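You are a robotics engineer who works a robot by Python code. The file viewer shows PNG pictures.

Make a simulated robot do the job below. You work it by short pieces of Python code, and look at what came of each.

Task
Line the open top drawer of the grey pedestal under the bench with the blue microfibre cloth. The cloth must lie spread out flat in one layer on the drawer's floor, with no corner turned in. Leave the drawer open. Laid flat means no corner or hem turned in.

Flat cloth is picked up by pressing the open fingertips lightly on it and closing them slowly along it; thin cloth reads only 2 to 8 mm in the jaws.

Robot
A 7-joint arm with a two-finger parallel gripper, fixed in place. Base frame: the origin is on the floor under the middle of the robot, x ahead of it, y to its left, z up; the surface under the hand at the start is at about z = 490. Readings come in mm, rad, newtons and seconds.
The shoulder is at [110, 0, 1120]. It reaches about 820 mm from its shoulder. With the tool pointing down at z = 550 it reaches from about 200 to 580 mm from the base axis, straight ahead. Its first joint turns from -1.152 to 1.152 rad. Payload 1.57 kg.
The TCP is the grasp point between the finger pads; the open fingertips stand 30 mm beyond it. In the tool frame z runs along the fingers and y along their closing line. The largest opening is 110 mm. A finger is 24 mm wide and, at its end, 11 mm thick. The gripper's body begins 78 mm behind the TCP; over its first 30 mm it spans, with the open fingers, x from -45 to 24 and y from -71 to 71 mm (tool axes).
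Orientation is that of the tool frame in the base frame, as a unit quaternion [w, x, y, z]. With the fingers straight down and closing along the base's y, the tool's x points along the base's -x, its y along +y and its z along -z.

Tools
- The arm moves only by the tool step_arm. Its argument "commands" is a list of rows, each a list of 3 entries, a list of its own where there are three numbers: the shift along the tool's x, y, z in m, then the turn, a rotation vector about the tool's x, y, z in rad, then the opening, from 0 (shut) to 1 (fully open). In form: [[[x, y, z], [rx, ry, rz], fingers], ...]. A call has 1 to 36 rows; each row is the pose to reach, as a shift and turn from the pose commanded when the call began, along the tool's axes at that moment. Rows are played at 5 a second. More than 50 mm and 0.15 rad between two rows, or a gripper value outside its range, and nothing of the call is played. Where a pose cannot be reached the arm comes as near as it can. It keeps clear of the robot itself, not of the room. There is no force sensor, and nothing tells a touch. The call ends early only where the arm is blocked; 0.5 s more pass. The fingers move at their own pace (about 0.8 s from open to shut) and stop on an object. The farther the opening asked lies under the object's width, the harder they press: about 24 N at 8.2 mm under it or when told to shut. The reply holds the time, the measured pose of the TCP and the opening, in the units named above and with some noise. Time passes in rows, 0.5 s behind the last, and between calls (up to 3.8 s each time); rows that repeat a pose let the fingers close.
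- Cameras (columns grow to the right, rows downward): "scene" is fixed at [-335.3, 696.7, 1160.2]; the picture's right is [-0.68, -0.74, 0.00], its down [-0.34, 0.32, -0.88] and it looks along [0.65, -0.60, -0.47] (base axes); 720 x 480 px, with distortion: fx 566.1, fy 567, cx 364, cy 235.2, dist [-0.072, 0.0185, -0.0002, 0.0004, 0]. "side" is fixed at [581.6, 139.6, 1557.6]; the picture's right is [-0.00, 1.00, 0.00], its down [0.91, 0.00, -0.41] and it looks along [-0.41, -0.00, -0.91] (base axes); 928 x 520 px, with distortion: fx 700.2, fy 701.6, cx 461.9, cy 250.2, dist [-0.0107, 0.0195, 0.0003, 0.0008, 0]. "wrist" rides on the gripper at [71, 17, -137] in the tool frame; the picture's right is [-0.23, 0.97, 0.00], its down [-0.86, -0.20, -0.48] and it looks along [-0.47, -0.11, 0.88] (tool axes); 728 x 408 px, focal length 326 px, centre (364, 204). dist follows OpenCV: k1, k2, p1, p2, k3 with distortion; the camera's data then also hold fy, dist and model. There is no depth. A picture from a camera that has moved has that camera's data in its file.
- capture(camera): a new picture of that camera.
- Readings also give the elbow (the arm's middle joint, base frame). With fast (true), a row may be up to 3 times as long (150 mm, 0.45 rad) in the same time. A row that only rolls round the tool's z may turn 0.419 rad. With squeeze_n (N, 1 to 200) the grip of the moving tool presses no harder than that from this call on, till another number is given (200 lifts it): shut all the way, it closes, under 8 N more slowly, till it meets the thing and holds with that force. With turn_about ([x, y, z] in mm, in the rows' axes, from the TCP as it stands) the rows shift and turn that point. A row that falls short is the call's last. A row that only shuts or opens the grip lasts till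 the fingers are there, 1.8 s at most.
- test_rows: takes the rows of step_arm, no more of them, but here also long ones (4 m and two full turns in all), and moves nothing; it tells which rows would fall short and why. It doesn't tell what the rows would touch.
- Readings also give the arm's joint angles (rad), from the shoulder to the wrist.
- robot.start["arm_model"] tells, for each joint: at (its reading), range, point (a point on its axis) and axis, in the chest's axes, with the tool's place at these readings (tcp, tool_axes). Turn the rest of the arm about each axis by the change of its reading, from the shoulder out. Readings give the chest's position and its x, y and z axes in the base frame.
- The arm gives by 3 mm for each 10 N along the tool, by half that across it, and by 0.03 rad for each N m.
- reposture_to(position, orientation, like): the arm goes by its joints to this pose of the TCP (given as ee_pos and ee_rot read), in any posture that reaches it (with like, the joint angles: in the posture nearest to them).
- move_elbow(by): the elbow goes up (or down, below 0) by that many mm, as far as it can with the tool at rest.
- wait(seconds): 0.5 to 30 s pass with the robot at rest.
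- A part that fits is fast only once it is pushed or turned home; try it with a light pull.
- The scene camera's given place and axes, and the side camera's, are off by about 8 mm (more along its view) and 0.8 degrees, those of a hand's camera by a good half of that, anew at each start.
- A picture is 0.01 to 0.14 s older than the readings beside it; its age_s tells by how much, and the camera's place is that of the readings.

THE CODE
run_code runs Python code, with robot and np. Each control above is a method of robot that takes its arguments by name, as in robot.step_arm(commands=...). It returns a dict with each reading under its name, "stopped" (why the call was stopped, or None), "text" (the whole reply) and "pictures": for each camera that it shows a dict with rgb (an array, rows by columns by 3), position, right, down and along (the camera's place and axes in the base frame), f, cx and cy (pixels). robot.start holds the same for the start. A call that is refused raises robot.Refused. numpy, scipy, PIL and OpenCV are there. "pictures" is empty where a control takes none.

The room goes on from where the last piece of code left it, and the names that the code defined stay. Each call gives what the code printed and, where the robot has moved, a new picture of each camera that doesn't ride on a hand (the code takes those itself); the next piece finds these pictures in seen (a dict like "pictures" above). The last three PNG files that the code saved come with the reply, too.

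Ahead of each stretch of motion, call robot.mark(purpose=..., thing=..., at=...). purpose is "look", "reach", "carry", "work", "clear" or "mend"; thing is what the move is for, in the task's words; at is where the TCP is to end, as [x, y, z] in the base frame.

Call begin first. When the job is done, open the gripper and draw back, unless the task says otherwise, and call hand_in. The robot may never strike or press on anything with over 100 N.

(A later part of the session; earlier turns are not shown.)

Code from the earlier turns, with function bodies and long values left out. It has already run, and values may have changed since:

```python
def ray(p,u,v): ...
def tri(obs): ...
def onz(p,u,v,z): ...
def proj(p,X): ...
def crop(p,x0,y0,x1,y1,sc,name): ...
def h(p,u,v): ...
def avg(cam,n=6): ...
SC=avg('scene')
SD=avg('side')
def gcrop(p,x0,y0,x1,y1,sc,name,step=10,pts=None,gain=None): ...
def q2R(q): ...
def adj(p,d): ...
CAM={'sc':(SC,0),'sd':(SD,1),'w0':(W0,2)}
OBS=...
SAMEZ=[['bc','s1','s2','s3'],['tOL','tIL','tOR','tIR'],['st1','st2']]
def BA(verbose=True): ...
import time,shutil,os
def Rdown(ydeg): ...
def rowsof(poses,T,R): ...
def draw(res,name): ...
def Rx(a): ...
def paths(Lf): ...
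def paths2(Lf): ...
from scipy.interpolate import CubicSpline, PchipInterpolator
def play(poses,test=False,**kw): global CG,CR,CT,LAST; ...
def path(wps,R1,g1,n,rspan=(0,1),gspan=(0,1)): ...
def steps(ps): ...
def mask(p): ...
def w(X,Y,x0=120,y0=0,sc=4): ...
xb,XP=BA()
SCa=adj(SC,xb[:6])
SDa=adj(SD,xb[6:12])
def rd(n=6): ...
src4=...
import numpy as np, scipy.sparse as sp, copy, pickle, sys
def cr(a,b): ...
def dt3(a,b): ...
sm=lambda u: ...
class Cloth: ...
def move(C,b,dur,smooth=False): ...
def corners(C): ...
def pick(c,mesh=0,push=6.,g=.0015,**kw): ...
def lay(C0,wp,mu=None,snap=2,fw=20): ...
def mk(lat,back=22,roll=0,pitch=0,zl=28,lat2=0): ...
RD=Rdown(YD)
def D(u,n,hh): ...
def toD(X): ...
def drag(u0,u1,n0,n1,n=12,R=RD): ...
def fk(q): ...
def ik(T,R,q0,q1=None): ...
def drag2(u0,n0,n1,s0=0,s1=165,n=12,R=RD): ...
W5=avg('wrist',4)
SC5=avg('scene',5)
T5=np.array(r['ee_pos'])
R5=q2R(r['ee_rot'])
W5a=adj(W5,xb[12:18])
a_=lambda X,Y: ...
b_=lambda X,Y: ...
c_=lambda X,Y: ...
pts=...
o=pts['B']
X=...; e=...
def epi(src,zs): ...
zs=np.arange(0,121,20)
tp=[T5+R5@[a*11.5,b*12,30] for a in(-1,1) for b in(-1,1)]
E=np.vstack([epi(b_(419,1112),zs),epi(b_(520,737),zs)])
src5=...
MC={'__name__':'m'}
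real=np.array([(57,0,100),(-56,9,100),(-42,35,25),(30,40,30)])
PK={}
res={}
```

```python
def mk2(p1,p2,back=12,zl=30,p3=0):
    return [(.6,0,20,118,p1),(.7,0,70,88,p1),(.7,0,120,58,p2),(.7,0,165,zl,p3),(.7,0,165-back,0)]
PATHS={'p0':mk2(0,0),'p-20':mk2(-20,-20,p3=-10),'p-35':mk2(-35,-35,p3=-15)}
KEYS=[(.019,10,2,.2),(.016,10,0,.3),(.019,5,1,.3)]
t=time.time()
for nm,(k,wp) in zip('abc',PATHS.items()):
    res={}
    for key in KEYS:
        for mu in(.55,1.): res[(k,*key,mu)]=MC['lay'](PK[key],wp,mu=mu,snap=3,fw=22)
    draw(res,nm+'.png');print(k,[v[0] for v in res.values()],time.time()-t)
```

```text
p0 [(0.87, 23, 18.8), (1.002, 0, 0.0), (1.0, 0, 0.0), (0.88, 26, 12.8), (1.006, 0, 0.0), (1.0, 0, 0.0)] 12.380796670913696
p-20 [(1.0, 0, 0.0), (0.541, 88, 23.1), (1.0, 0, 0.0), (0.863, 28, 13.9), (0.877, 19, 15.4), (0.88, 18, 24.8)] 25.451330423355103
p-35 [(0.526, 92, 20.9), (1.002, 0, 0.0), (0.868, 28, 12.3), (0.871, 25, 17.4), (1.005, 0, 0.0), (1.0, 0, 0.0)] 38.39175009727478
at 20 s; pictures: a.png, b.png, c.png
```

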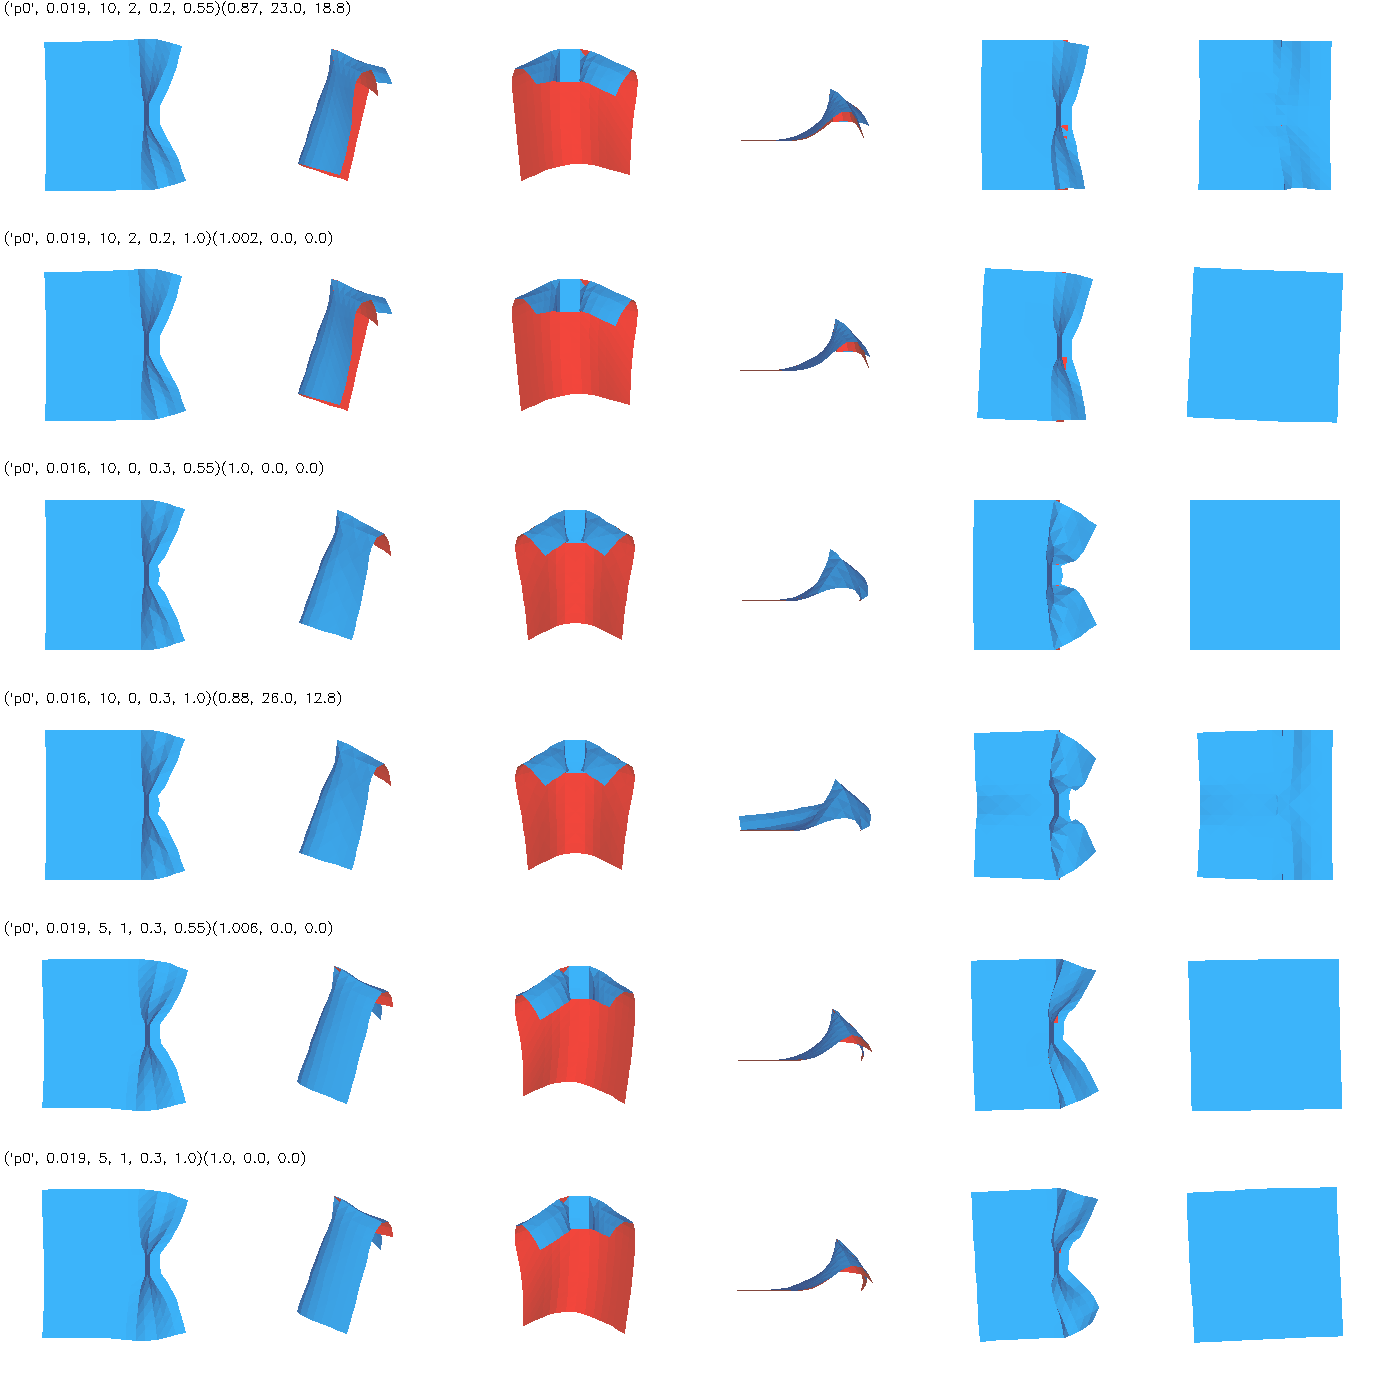

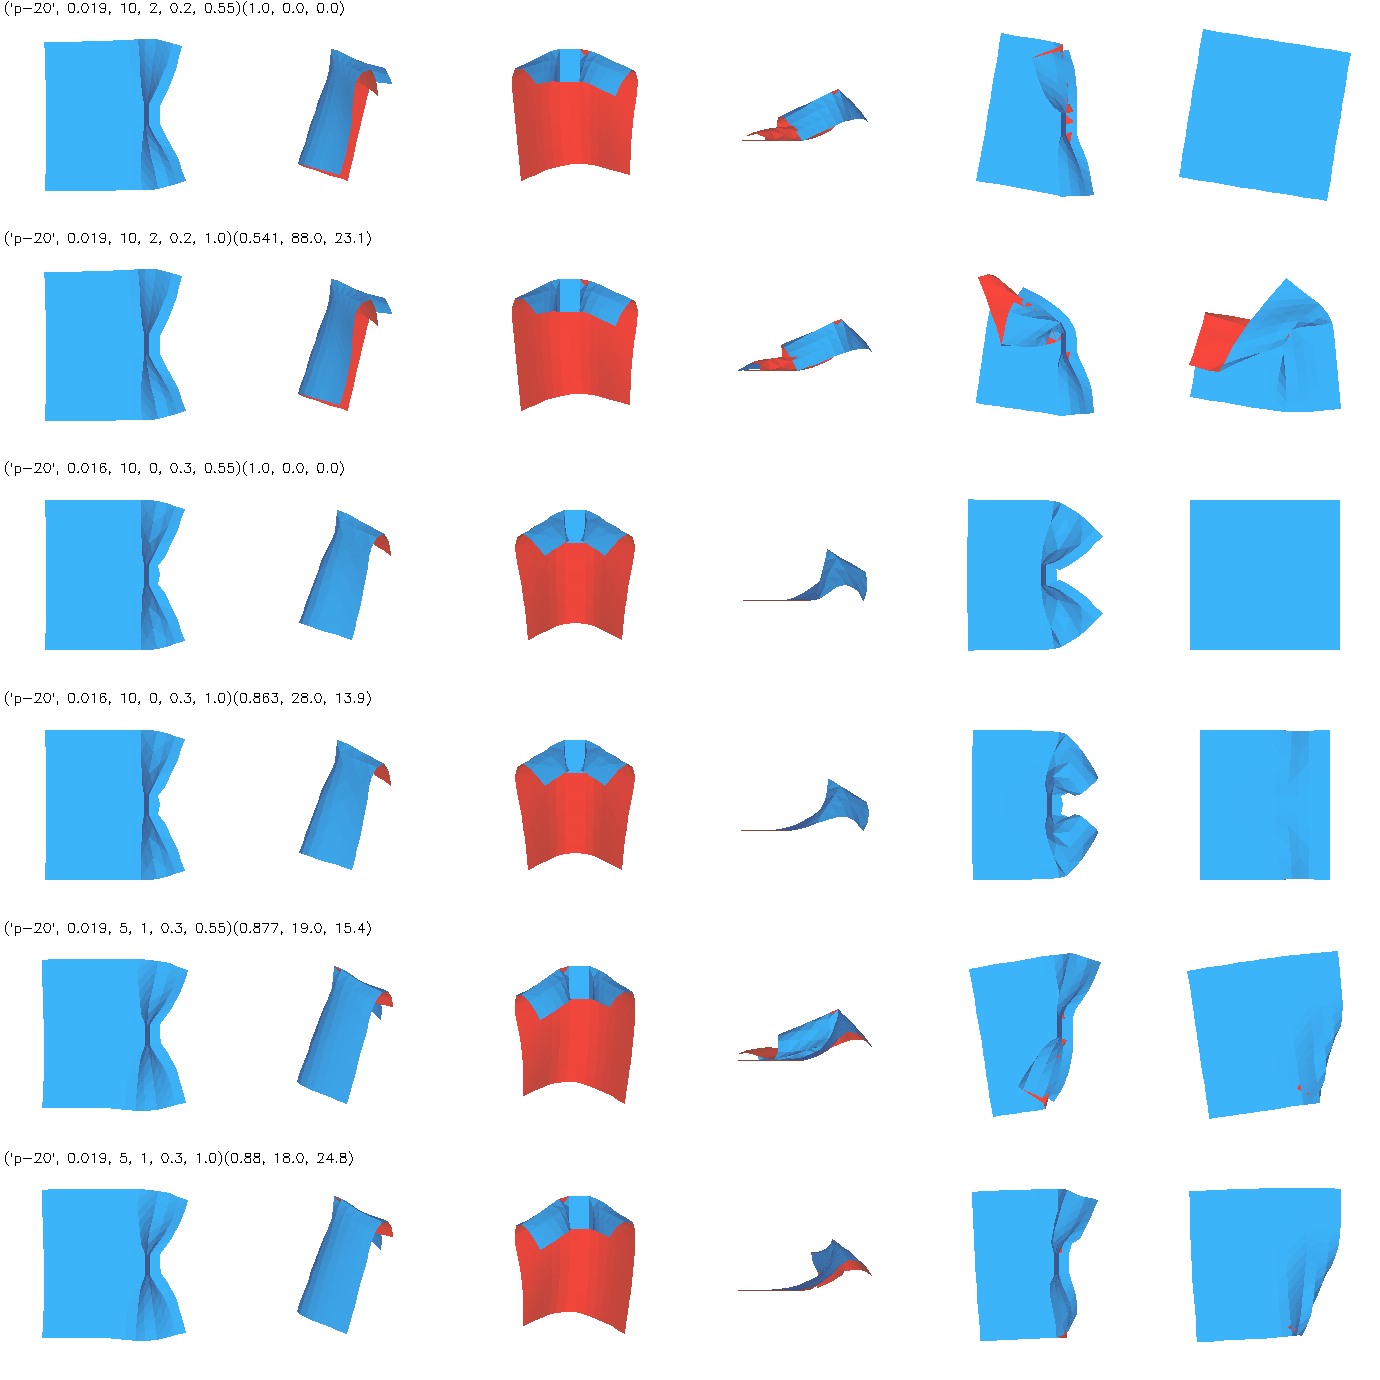

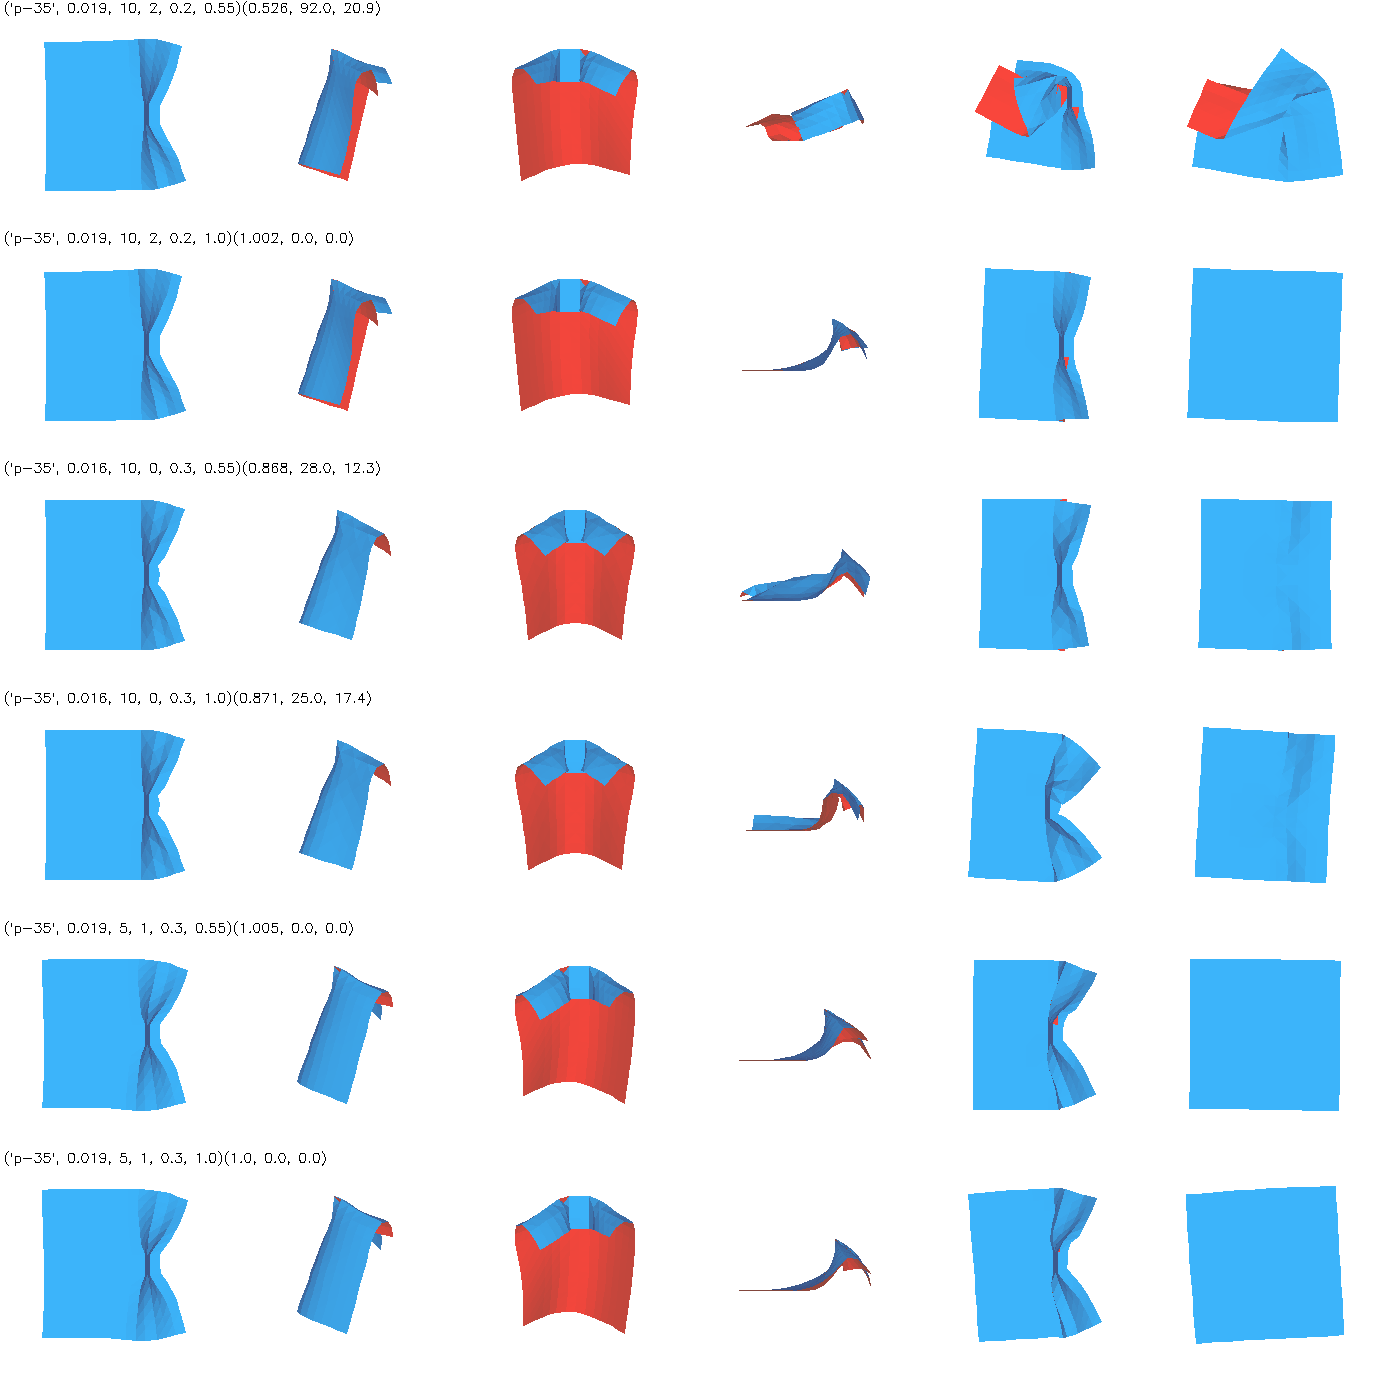

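```python
prof=PchipInterpolator([0,25,60,110,158],[122,104,86,58,39])
n=14;u=np.arange(1,n+1)/n;sv=158*(0.6*u+0.4*u*u*(3-2*u))
ps=[(D(288-x,-150+5*x/158,float(prof(x))),RD,0) for x in sv]
print(steps(ps),play(ps,test=True))
robot.mark(purpose='carry',thing='blue microfibre cloth',at=ps[-1][0].tolist())
r=play(ps)
W6=avg('wrist',3);gcrop(W6,0,0,728,408,2,'a.png',step=20)
SC6=avg('scene',4);SD6=avg('side',3)
gcrop(SC6,200,320,370,450,8,'b.png');gcrop(SD6,500,230,700,420,5,'c.png')
```

```text
(np.float64(15.65678712977483), 7.780404280025098e-17) every row is in reach
t 23.6 stopped None cmd [225.7 309.9 558.5] meas [226.3, 311.5, 559.9] diff [0.6 1.6 1.4] rot err mrad [ 4.5  0.3 -3.9] open 1.9 q [-0.803, 1.808, 0.386, 1.679, -2.311, 0.518, 0.737]
at 24 s; pictures: scene, side, a.png, b.png, c.png
```

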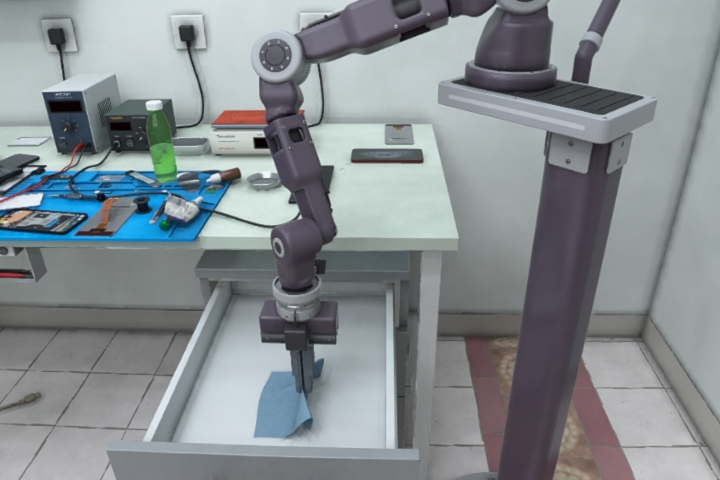

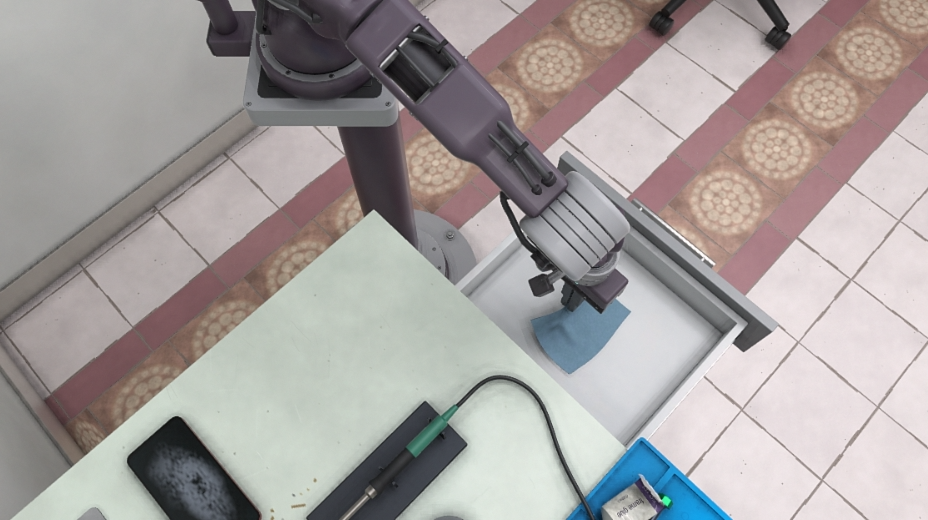

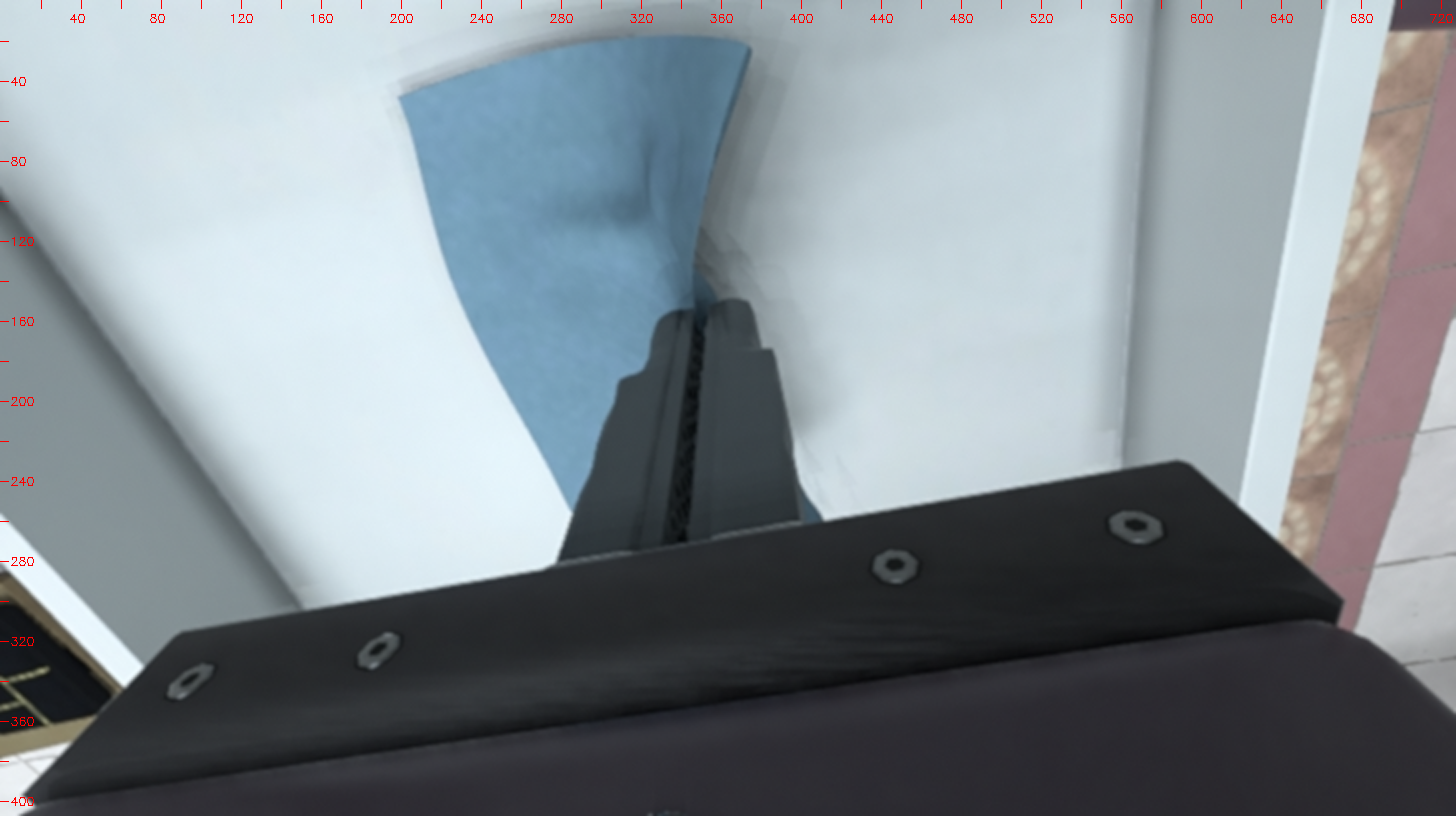

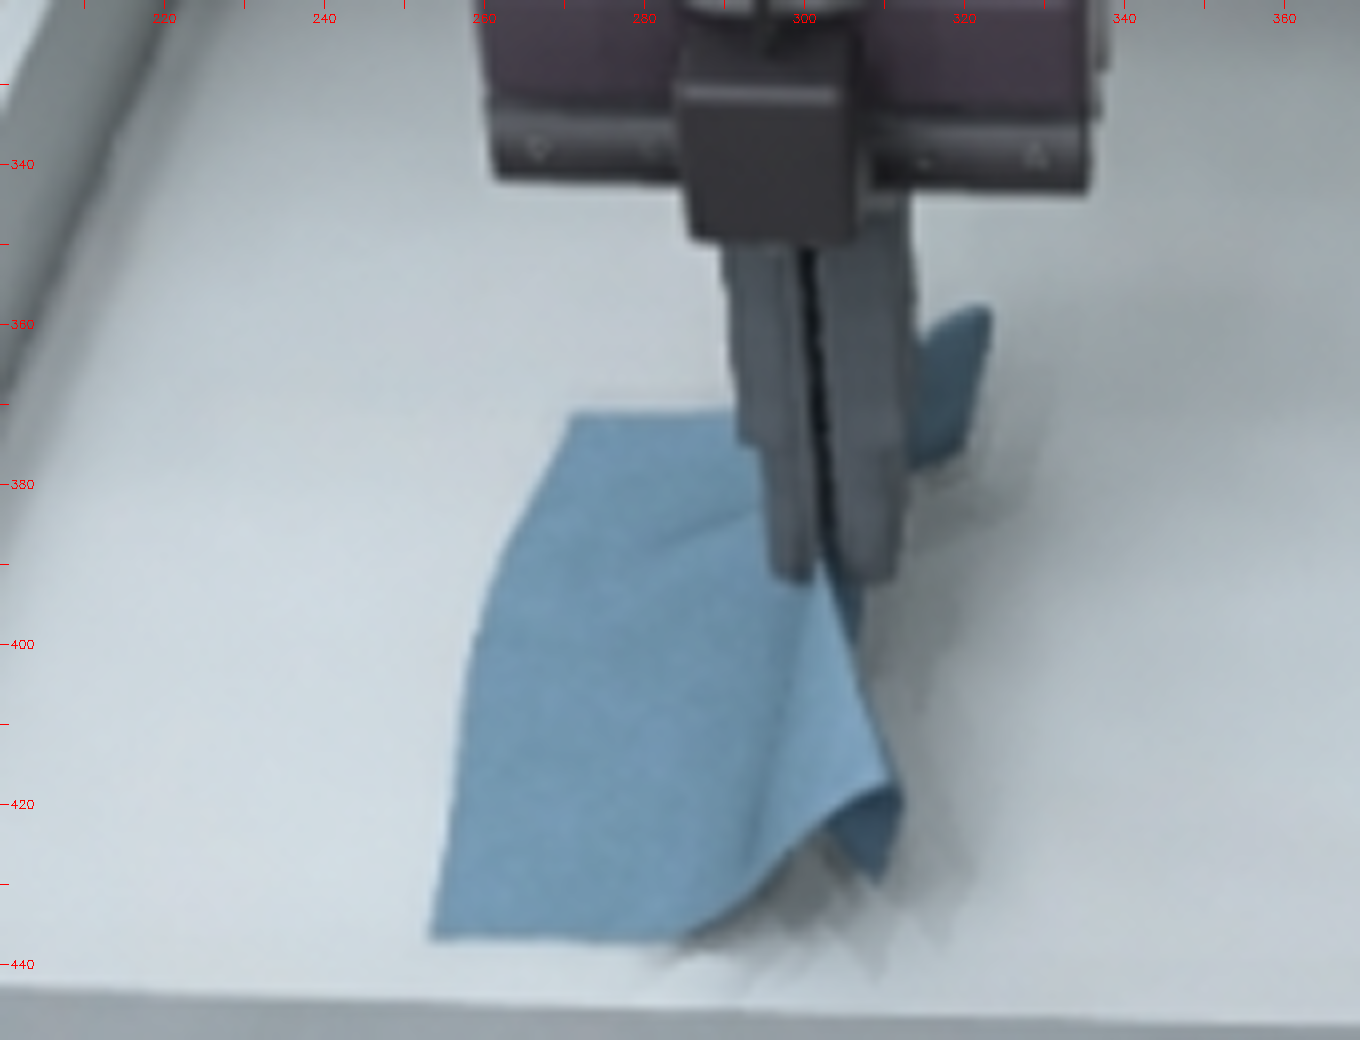

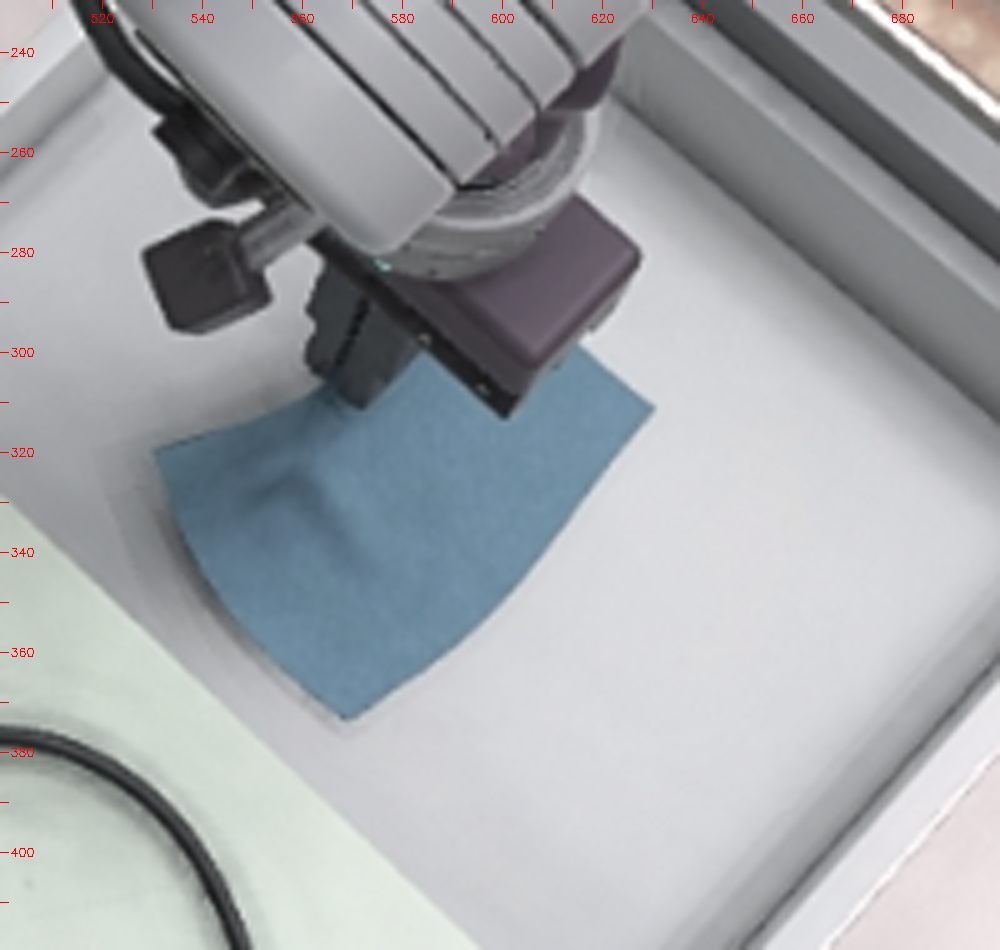

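```python
T6=np.array(r['ee_pos']);R6=q2R(r['ee_rot'])
W6=avg('wrist',4);SC6=avg('scene',8);W6a=adj(W6,xb[12:18])
gcrop(SC6,275,345,340,445,13,'b.png',gain=(30,210),pts=proj(SCa,[T6+R6@[a*11.5,b*12,30] for a in(-1,1) for b in(-1,1)]))
gcrop(W6,180,0,440,280,4,'a.png')
CAM['w6']=(W6,2);CAM['w5']=(W5,2)
OBS['B6']={'w6':(198.5,48),'sd':w(345,722,500,230,5),'sc':w(572,412,200,320,8)}
OBS['A6']={'sd':w(656,408,500,230,5),'sc':w(429,940,200,320,8)}
OBS['rC6']={'w6':(374.5,22),'sd':w(153,452,500,230,5),'sc':w(990,308,200,320,8)}
OBS['fFR']={'w5':(681,202),'sd':(567,201.5)}
SAMEZ.append(['fFR','fFL'])
xb,XP=BA(False);SCa=adj(SC,xb[:6]);SDa=adj(SD,xb[6:12]);W6a=adj(W6,xb[12:18])
print(xb[:18])
for k in['B6','A6','rC6','fFR','fFL','s2']: print(k,XP[k],R6.T@(XP[k]-T6)-[0,0,30])
```

```text
[ 1.1 -3.8 -8.2 -0.   0.   0.   2.8  1.4  1.  -0.   0.   0.   4.3  1.6
  6.7  0.   0.  -0. ]
B6 [328.4 306.6 494. ] [ 75.3 -68.9  36.3]
A6 [226.6 411.7 491.3] [-71.  -70.4  38.9]
rC6 [254.5 246.1 534. ] [66.3 26.1 -4.2]
fFR [ 30.3 320.2 490.8] [-144.1  133.4   38.5]
fFL [264.9 552.8 490.7] [-144.4 -196.9   40. ]
s2 [323.4  40.8 719.7] [ 260.7  120.7 -190.3]
at 24 s; pictures: b.png, a.png
```

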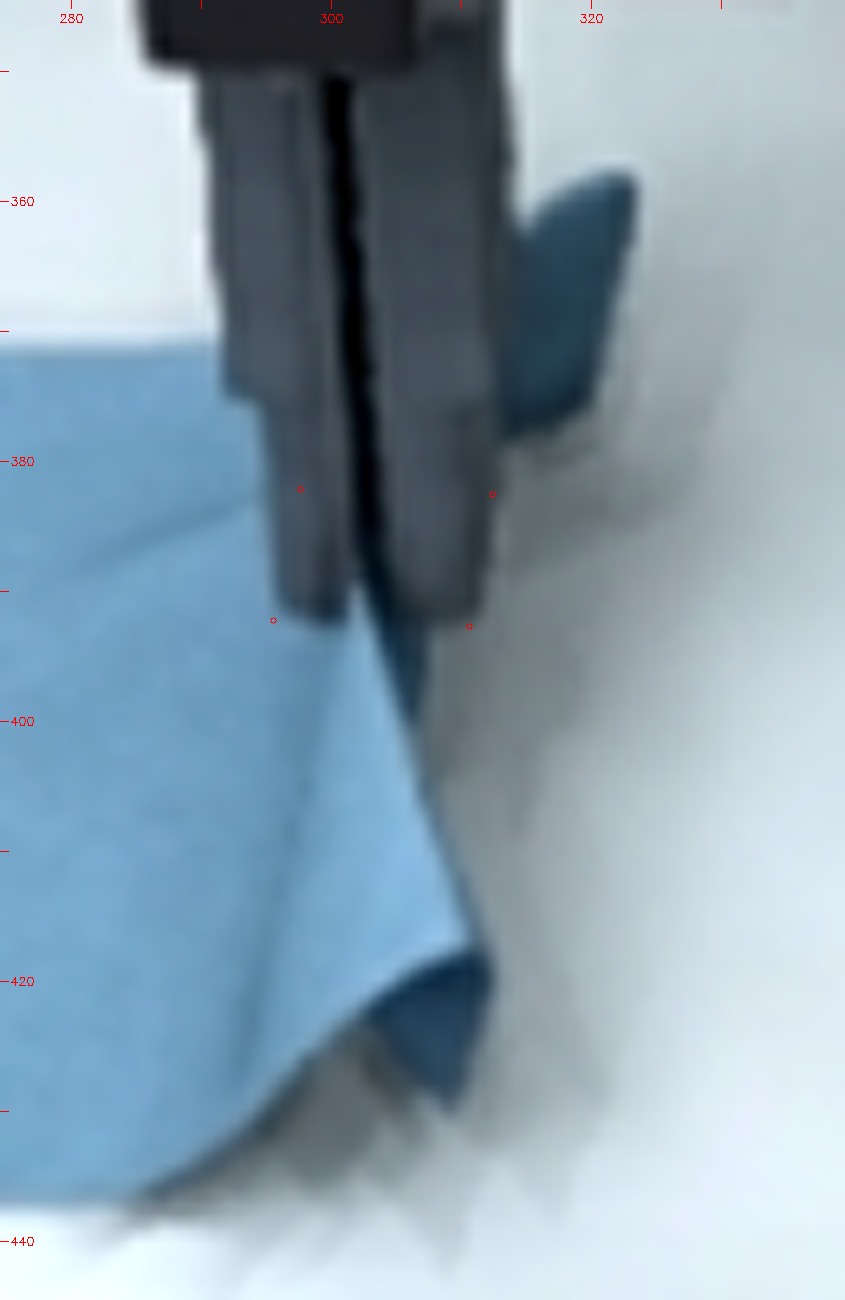

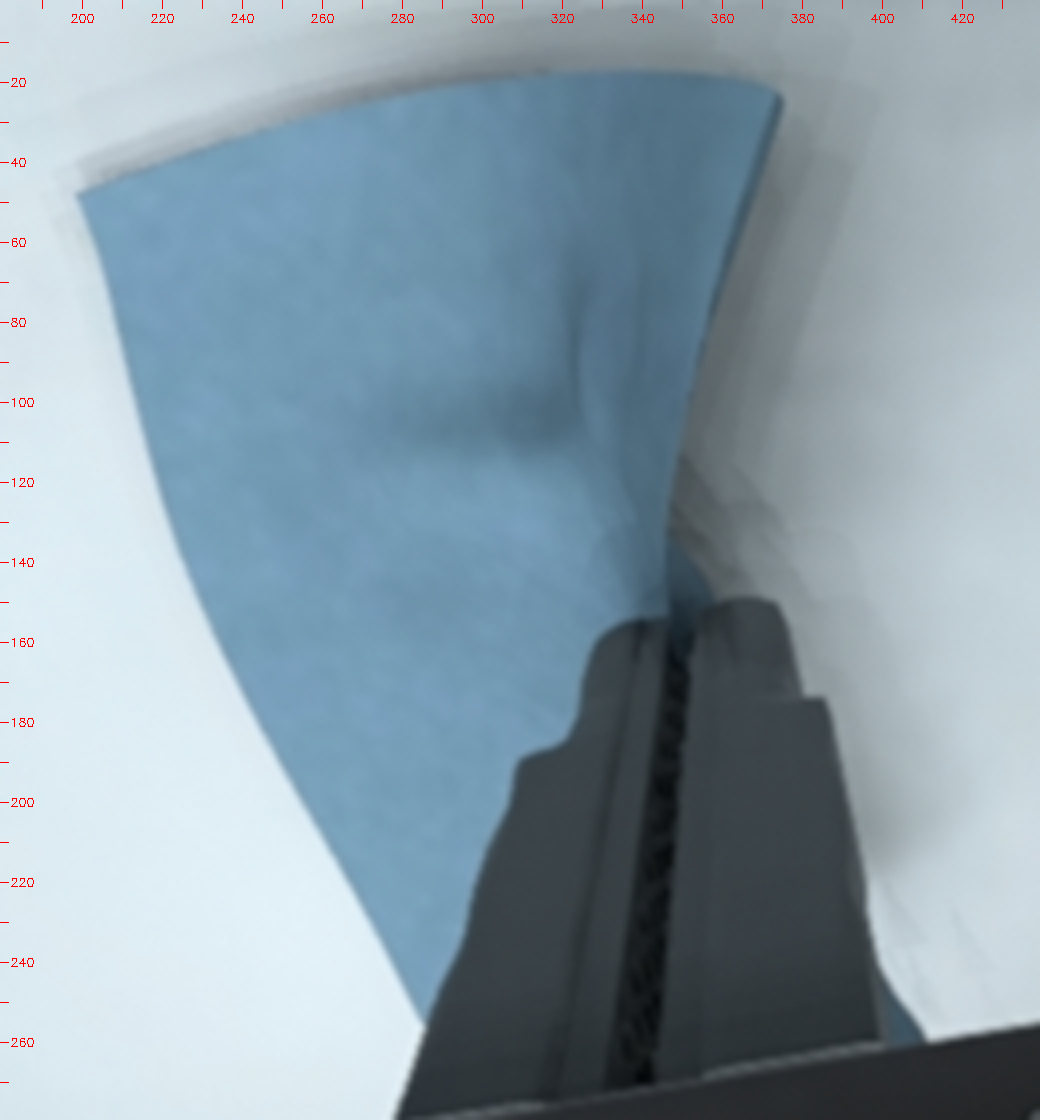

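```python
def inT(X,T=None,R=None): return (np.array(X)-(T6 if T is None else T))@(R6 if R is None else R)-[0,0,30]
def rayT(p,uv,zs): return np.array([inT(onz(p,*uv,T6[2]-30-z)) for z in zs])
b6=lambda X,Y:w(X,Y,275,345,13)
print('C',rayT(SCa,b6(592,405),[20,25,30,35]));print('D',rayT(SCa,b6(455,1112),[20,25,30,35]));print('rD',rayT(SCa,b6(485,948),[-10,-5,0,5]))
print('hem',rayT(SCa,b6(512,440),[15,20,25,30]))
src6=src5.replace("f=s.kb*(s.th*s.lin+(1-s.lin)*.5*np.tanh(s.th/.5));","s.tp=np.clip(s.tp,s.th-s.yl,s.th+s.yl);f=s.kb*(s.th*s.lin+(1-s.lin)*(s.th-s.tp));").replace("s.lin=lin","s.lin=lin;s.tp=0;s.yl=yl").replace("lin=1.):","lin=1.,yl=.5):")
src6+=r'''
def half(c,mesh=0,g=.0015,H=75,**kw):
    C=Cloth(c,mesh=mesh,**kw);X0=C.X0;ym=X0[:,1].max();h=C.L/14
    yo,yi=ym-h,ym-5*h;yc=(yo+yi)/2;w=2*h;col=abs(X0[:,0])<.0125
    C.po=np.where(col&(abs(X0[:,1]-yo)<1e-4))[0];C.pi=np.where(col&(abs(X0[:,1]-yi)<1e-4))[0]
    C.rid=rid=np.where(col&(abs(X0[:,1]-yc)<w+1e-4))[0];s_=X0[rid,1]-yc
    def f(u,X):
        hw=w+(g-w)*u;X[rid,0]=X0[rid,0];X[rid,1]=yc+s_*hw/w;X[rid,2]=(1-abs(s_)/w)*np.sqrt(w*w-hw*hw)
    C.X[:,2]+=.002*np.exp(-((X0[:,1]-yc)/(w*.7))**2)+C.r.random(len(X0))*2e-4
    C.run(.8,f);C.sn=[C.X.copy()];C.G=C.X[rid]-[0,yc,0];C.yc=yc;C.w=w;C.pose=np.zeros(6)
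    move(C,[0,-20,H],.8,True);move(C,[0,40,39],.8);move(C,C.pose,.4);C.sn.append(C.X.copy())
    return C
def marks(C):
    n=C.n;Y=(C.X[[0,n*(n-1),n*n-1,n-1,n-4]]-[0,C.yc,0])*1000-C.pose[:3];return (Y*[-1,1,-1]).round().tolist()
'''
MC={'__name__':'m'};exec(src6,MC);HK={};res={}
for key in[(.008,40,0,1.,.5),(.011,40,0,1.,.5),(.011,40,2,1.,.5),(.014,20,0,.1,.4),(.014,20,2,.1,.4),(.018,20,0,.05,.2),(.018,20,2,.05,.2),(.012,20,1,.3,.5)]:
    c,k,mesh,lin,yl=key;C=MC['half'](c,mesh,k=k,lin=lin,yl=yl,mu=.6);HK[key]=C;print(key,MC['marks'](C))
    res[key]=((0,0,0),C.sn+[C.sn[1],C.sn[1]],C.T)
draw(res,'a.png')
```

```text
C [[49.5 20.7 19.9]
 [55.  19.9 24.9]
 [60.5 19.1 29.9]
 [66.  18.2 34.9]]
D [[-70.5  17.5  19.9]
 [-66.   16.6  24.9]
 [-61.4  15.8  29.9]
 [-56.8  15.   34.9]]
rD [[-73.7  22.9 -10.1]
 [-68.9  22.1  -5.1]
 [-64.2  21.2  -0.1]
 [-59.4  20.4   4.9]]
hem [[37.1 11.9 15. ]
 [42.5 11.  20. ]
 [48.  10.1 25. ]
 [53.4  9.3 30. ]]
(0.008, 40, 0, 1.0, 0.5) [[75.0, -80.0, 39.0], [-75.0, -80.0, 39.0], [-26.0, 10.0, 39.0], [26.0, 10.0, 39.0], [43.0, 28.0, 24.0]]
(0.011, 40, 0, 1.0, 0.5) [[75.0, -78.0, 39.0], [-75.0, -78.0, 39.0], [-29.0, 28.0, 39.0], [29.0, 28.0, 39.0], [54.0, 19.0, 21.0]]
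(0.011, 40, 2, 1.0, 0.5) [[75.0, -77.0, 39.0], [-74.0, -79.0, 39.0], [-46.0, 21.0, 32.0], [44.0, 40.0, 24.0], [64.0, 28.0, 2.0]]
(0.014, 20, 0, 0.1, 0.4) [[75.0, -79.0, 39.0], [-75.0, -79.0, 39.0], [-29.0, 24.0, 39.0], [29.0, 24.0, 39.0], [49.0, 31.0, 20.0]]
(0.014, 20, 2, 0.1, 0.4) [[76.0, -77.0, 39.0], [-74.0, -80.0, 39.0], [-55.0, 23.0, 29.0], [59.0, 28.0, 23.0], [70.0, 24.0, -7.0]]
(0.018, 20, 0, 0.05, 0.2) [[75.0, -79.0, 39.0], [-75.0, -79.0, 39.0], [-72.0, 17.0, 12.0], [72.0, 17.0, 12.0], [75.0, 7.0, -16.0]]
(0.018, 20, 2, 0.05, 0.2) [[75.0, -79.0, 39.0], [-74.0, -80.0, 39.0], [-73.0, 7.0, 13.0], [72.0, 17.0, 11.0], [76.0, 5.0, -16.0]]
(0.012, 20, 1, 0.3, 0.5) [[75.0, -80.0, 39.0], [-75.0, -78.0, 39.0], [-40.0, 29.0, 34.0], [43.0, 19.0, 36.0], [59.0, 29.0, 10.0]]
at 24 s; pictures: a.png
```

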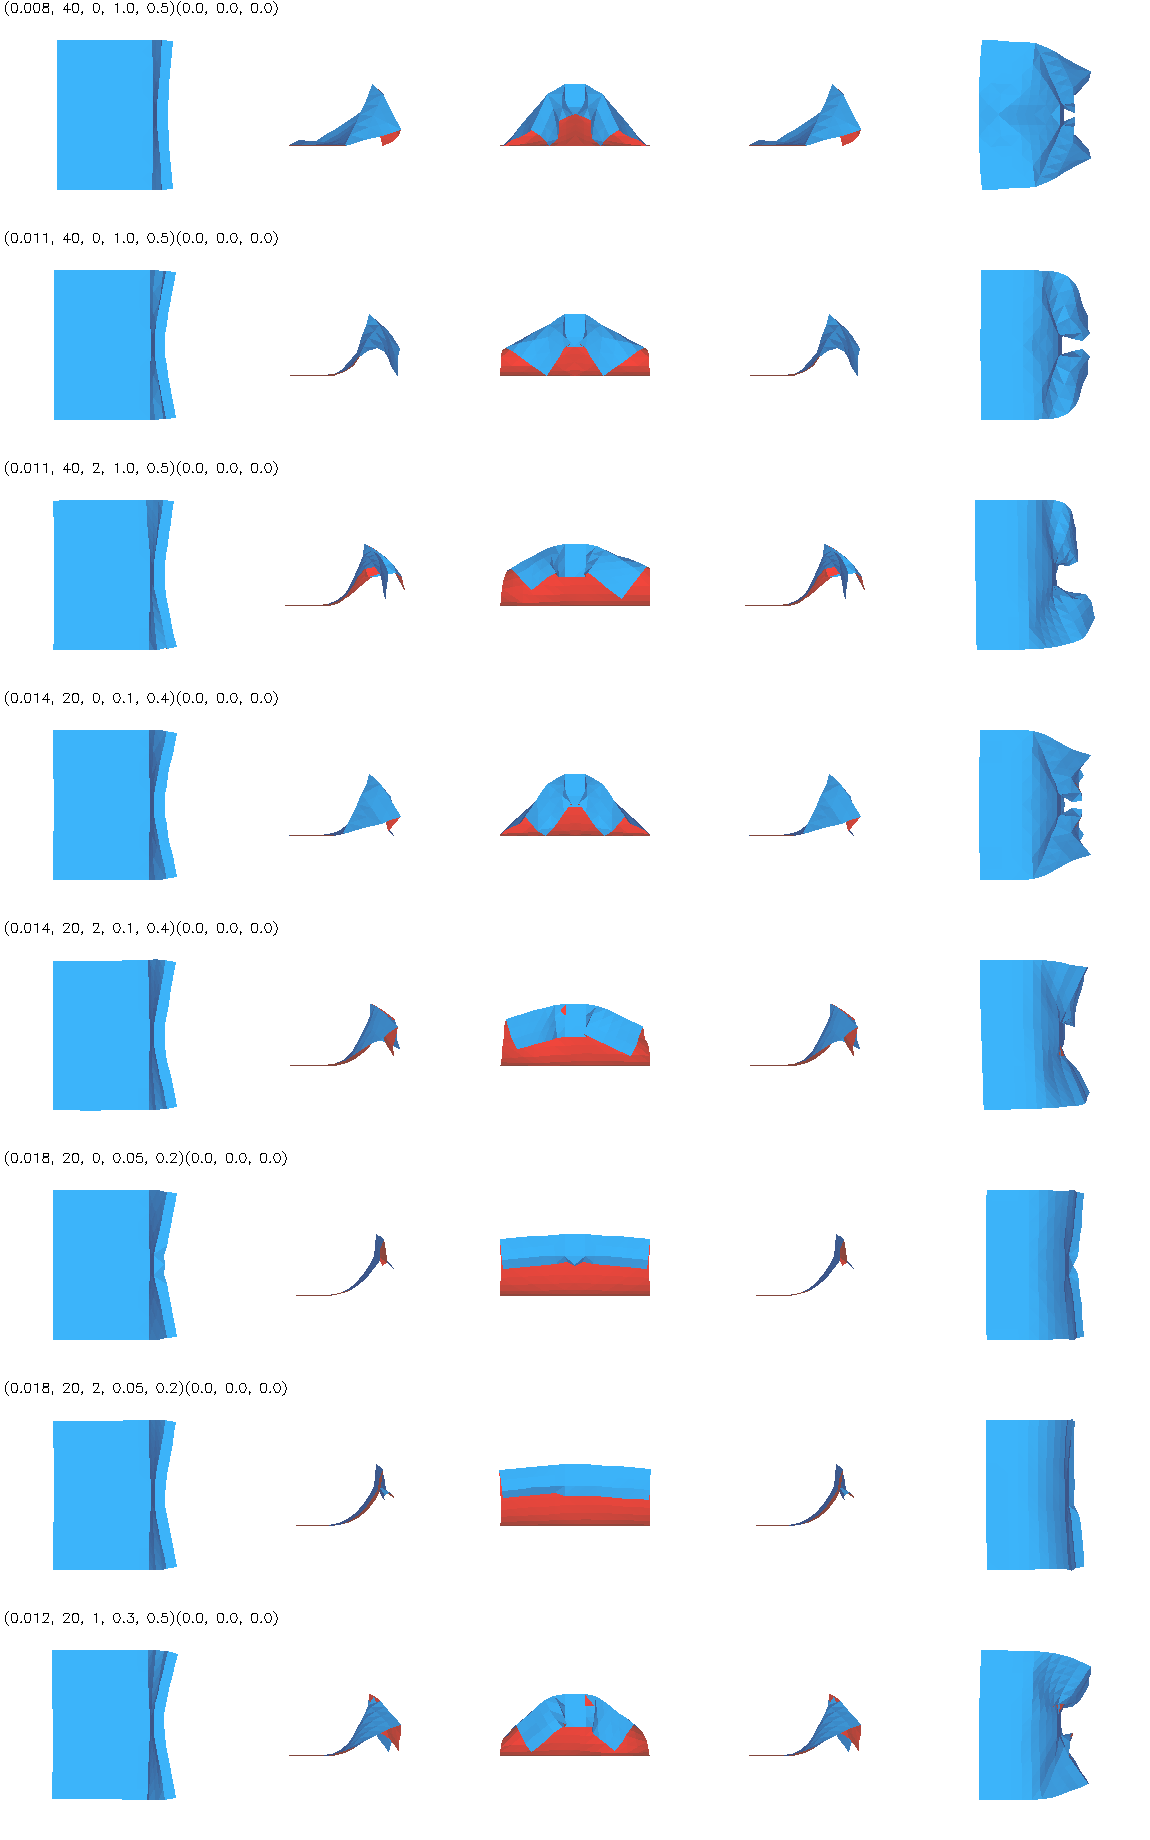

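```python
src7=src6+r'''
def fin(C0,wp,mu,fw,inner=True,op=42,snap=0):
    C=copy.deepcopy(C0);C.mu=mu
    for i,(d,*b) in enumerate(wp):
        move(C,np.array(b,float)+([0,40]+[0]*(len(b)-2)),d)
        if i==snap: C.sn.append(C.X.copy())
    C.sn.append(C.X.copy());X1=C.X.copy();y1=C.yc+C.pose[1]/1000;dy=X1[:,1]-y1
    und=(abs(X1[:,0])<.013)&(X1[:,2]<.004);o=np.where(und&(dy>.002)&(dy<.014))[0];i_=np.where(und&(dy<-.002)&(dy>-.014))[0]
    o=np.union1d(o,C.po);i_=np.union1d(i_,C.pi)
    def f(u,X):
        X[o]=X1[o];X[o,1]+=(op/2+fw)/1000*u
        if inner: X[i_]=X1[i_];X[i_,1]+=(-op/2+fw)/1000*u
    C.run(1.,f);C.run(.4,lambda u,X:None);C.sn.append(C.X.copy())
    return C.score(),C.sn,C.T
'''
MC={'__name__':'m'};exec(src7,MC);HK={}
for key in[(.014,20,2,.1,.4),(.013,20,1,.05,.3),(.015,20,0,.05,.28)]:
    c,k,mesh,lin,yl=key;C=MC['half'](c,mesh,k=k,lin=lin,yl=yl,mu=.6);HK[key]=C;print(key,MC['marks'](C))
ST={'back':([(.3,0,3,29),(.4,0,-12,18),(.4,0,-17,0)],40,False,1),
'pitch':([(.8,0,25,28,-40),(.4,0,38,10,-40),(.6,0,28,0,0)],15,False,1),
'backfwd':([(.3,0,3,29),(.5,0,-20,14),(.4,0,-15,3),(.6,0,20,0)],15,False,1)}
for nm,(k,(wp,fw,inner,sn)) in zip('abc',ST.items()):
    res={}
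    for key in HK:
        for mu in(.45,.9): res[(k,*key,mu)]=MC['fin'](HK[key],wp,mu,fw,inner,snap=sn)
    draw(res,nm+'.png');print(k,[v[0] for v in res.values()])
```

```text
(0.014, 20, 2, 0.1, 0.4) [[76.0, -77.0, 39.0], [-74.0, -80.0, 39.0], [-55.0, 23.0, 29.0], [59.0, 28.0, 23.0], [70.0, 24.0, -7.0]]
(0.013, 20, 1, 0.05, 0.3) [[73.0, -82.0, 39.0], [-76.0, -78.0, 39.0], [-67.0, 16.0, 20.0], [39.0, 17.0, 37.0], [57.0, 28.0, 13.0]]
(0.015, 20, 0, 0.05, 0.28) [[75.0, -79.0, 39.0], [-75.0, -79.0, 39.0], [-72.0, 12.0, 14.0], [72.0, 12.0, 14.0], [75.0, 6.0, -16.0]]
back [(0.481, 97, 17.3), (0.499, 90, 19.6), (0.591, 66, 21.3), (0.505, 80, 24.1), (0.474, 112, 12.6), (0.476, 109, 12.6)]
pitch [(0.971, 0, 9.6), (0.942, 0, 14.8), (0.929, 3, 15.6), (0.875, 8, 11.1), (0.973, 0, 8.1), (0.848, 14, 13.3)]
backfwd [(0.495, 87, 20.6), (0.79, 38, 20.5), (0.505, 74, 24.6), (0.75, 39, 18.0), (0.471, 112, 12.6), (0.541, 84, 16.8)]
at 24 s; pictures: a.png, b.png, c.png
```

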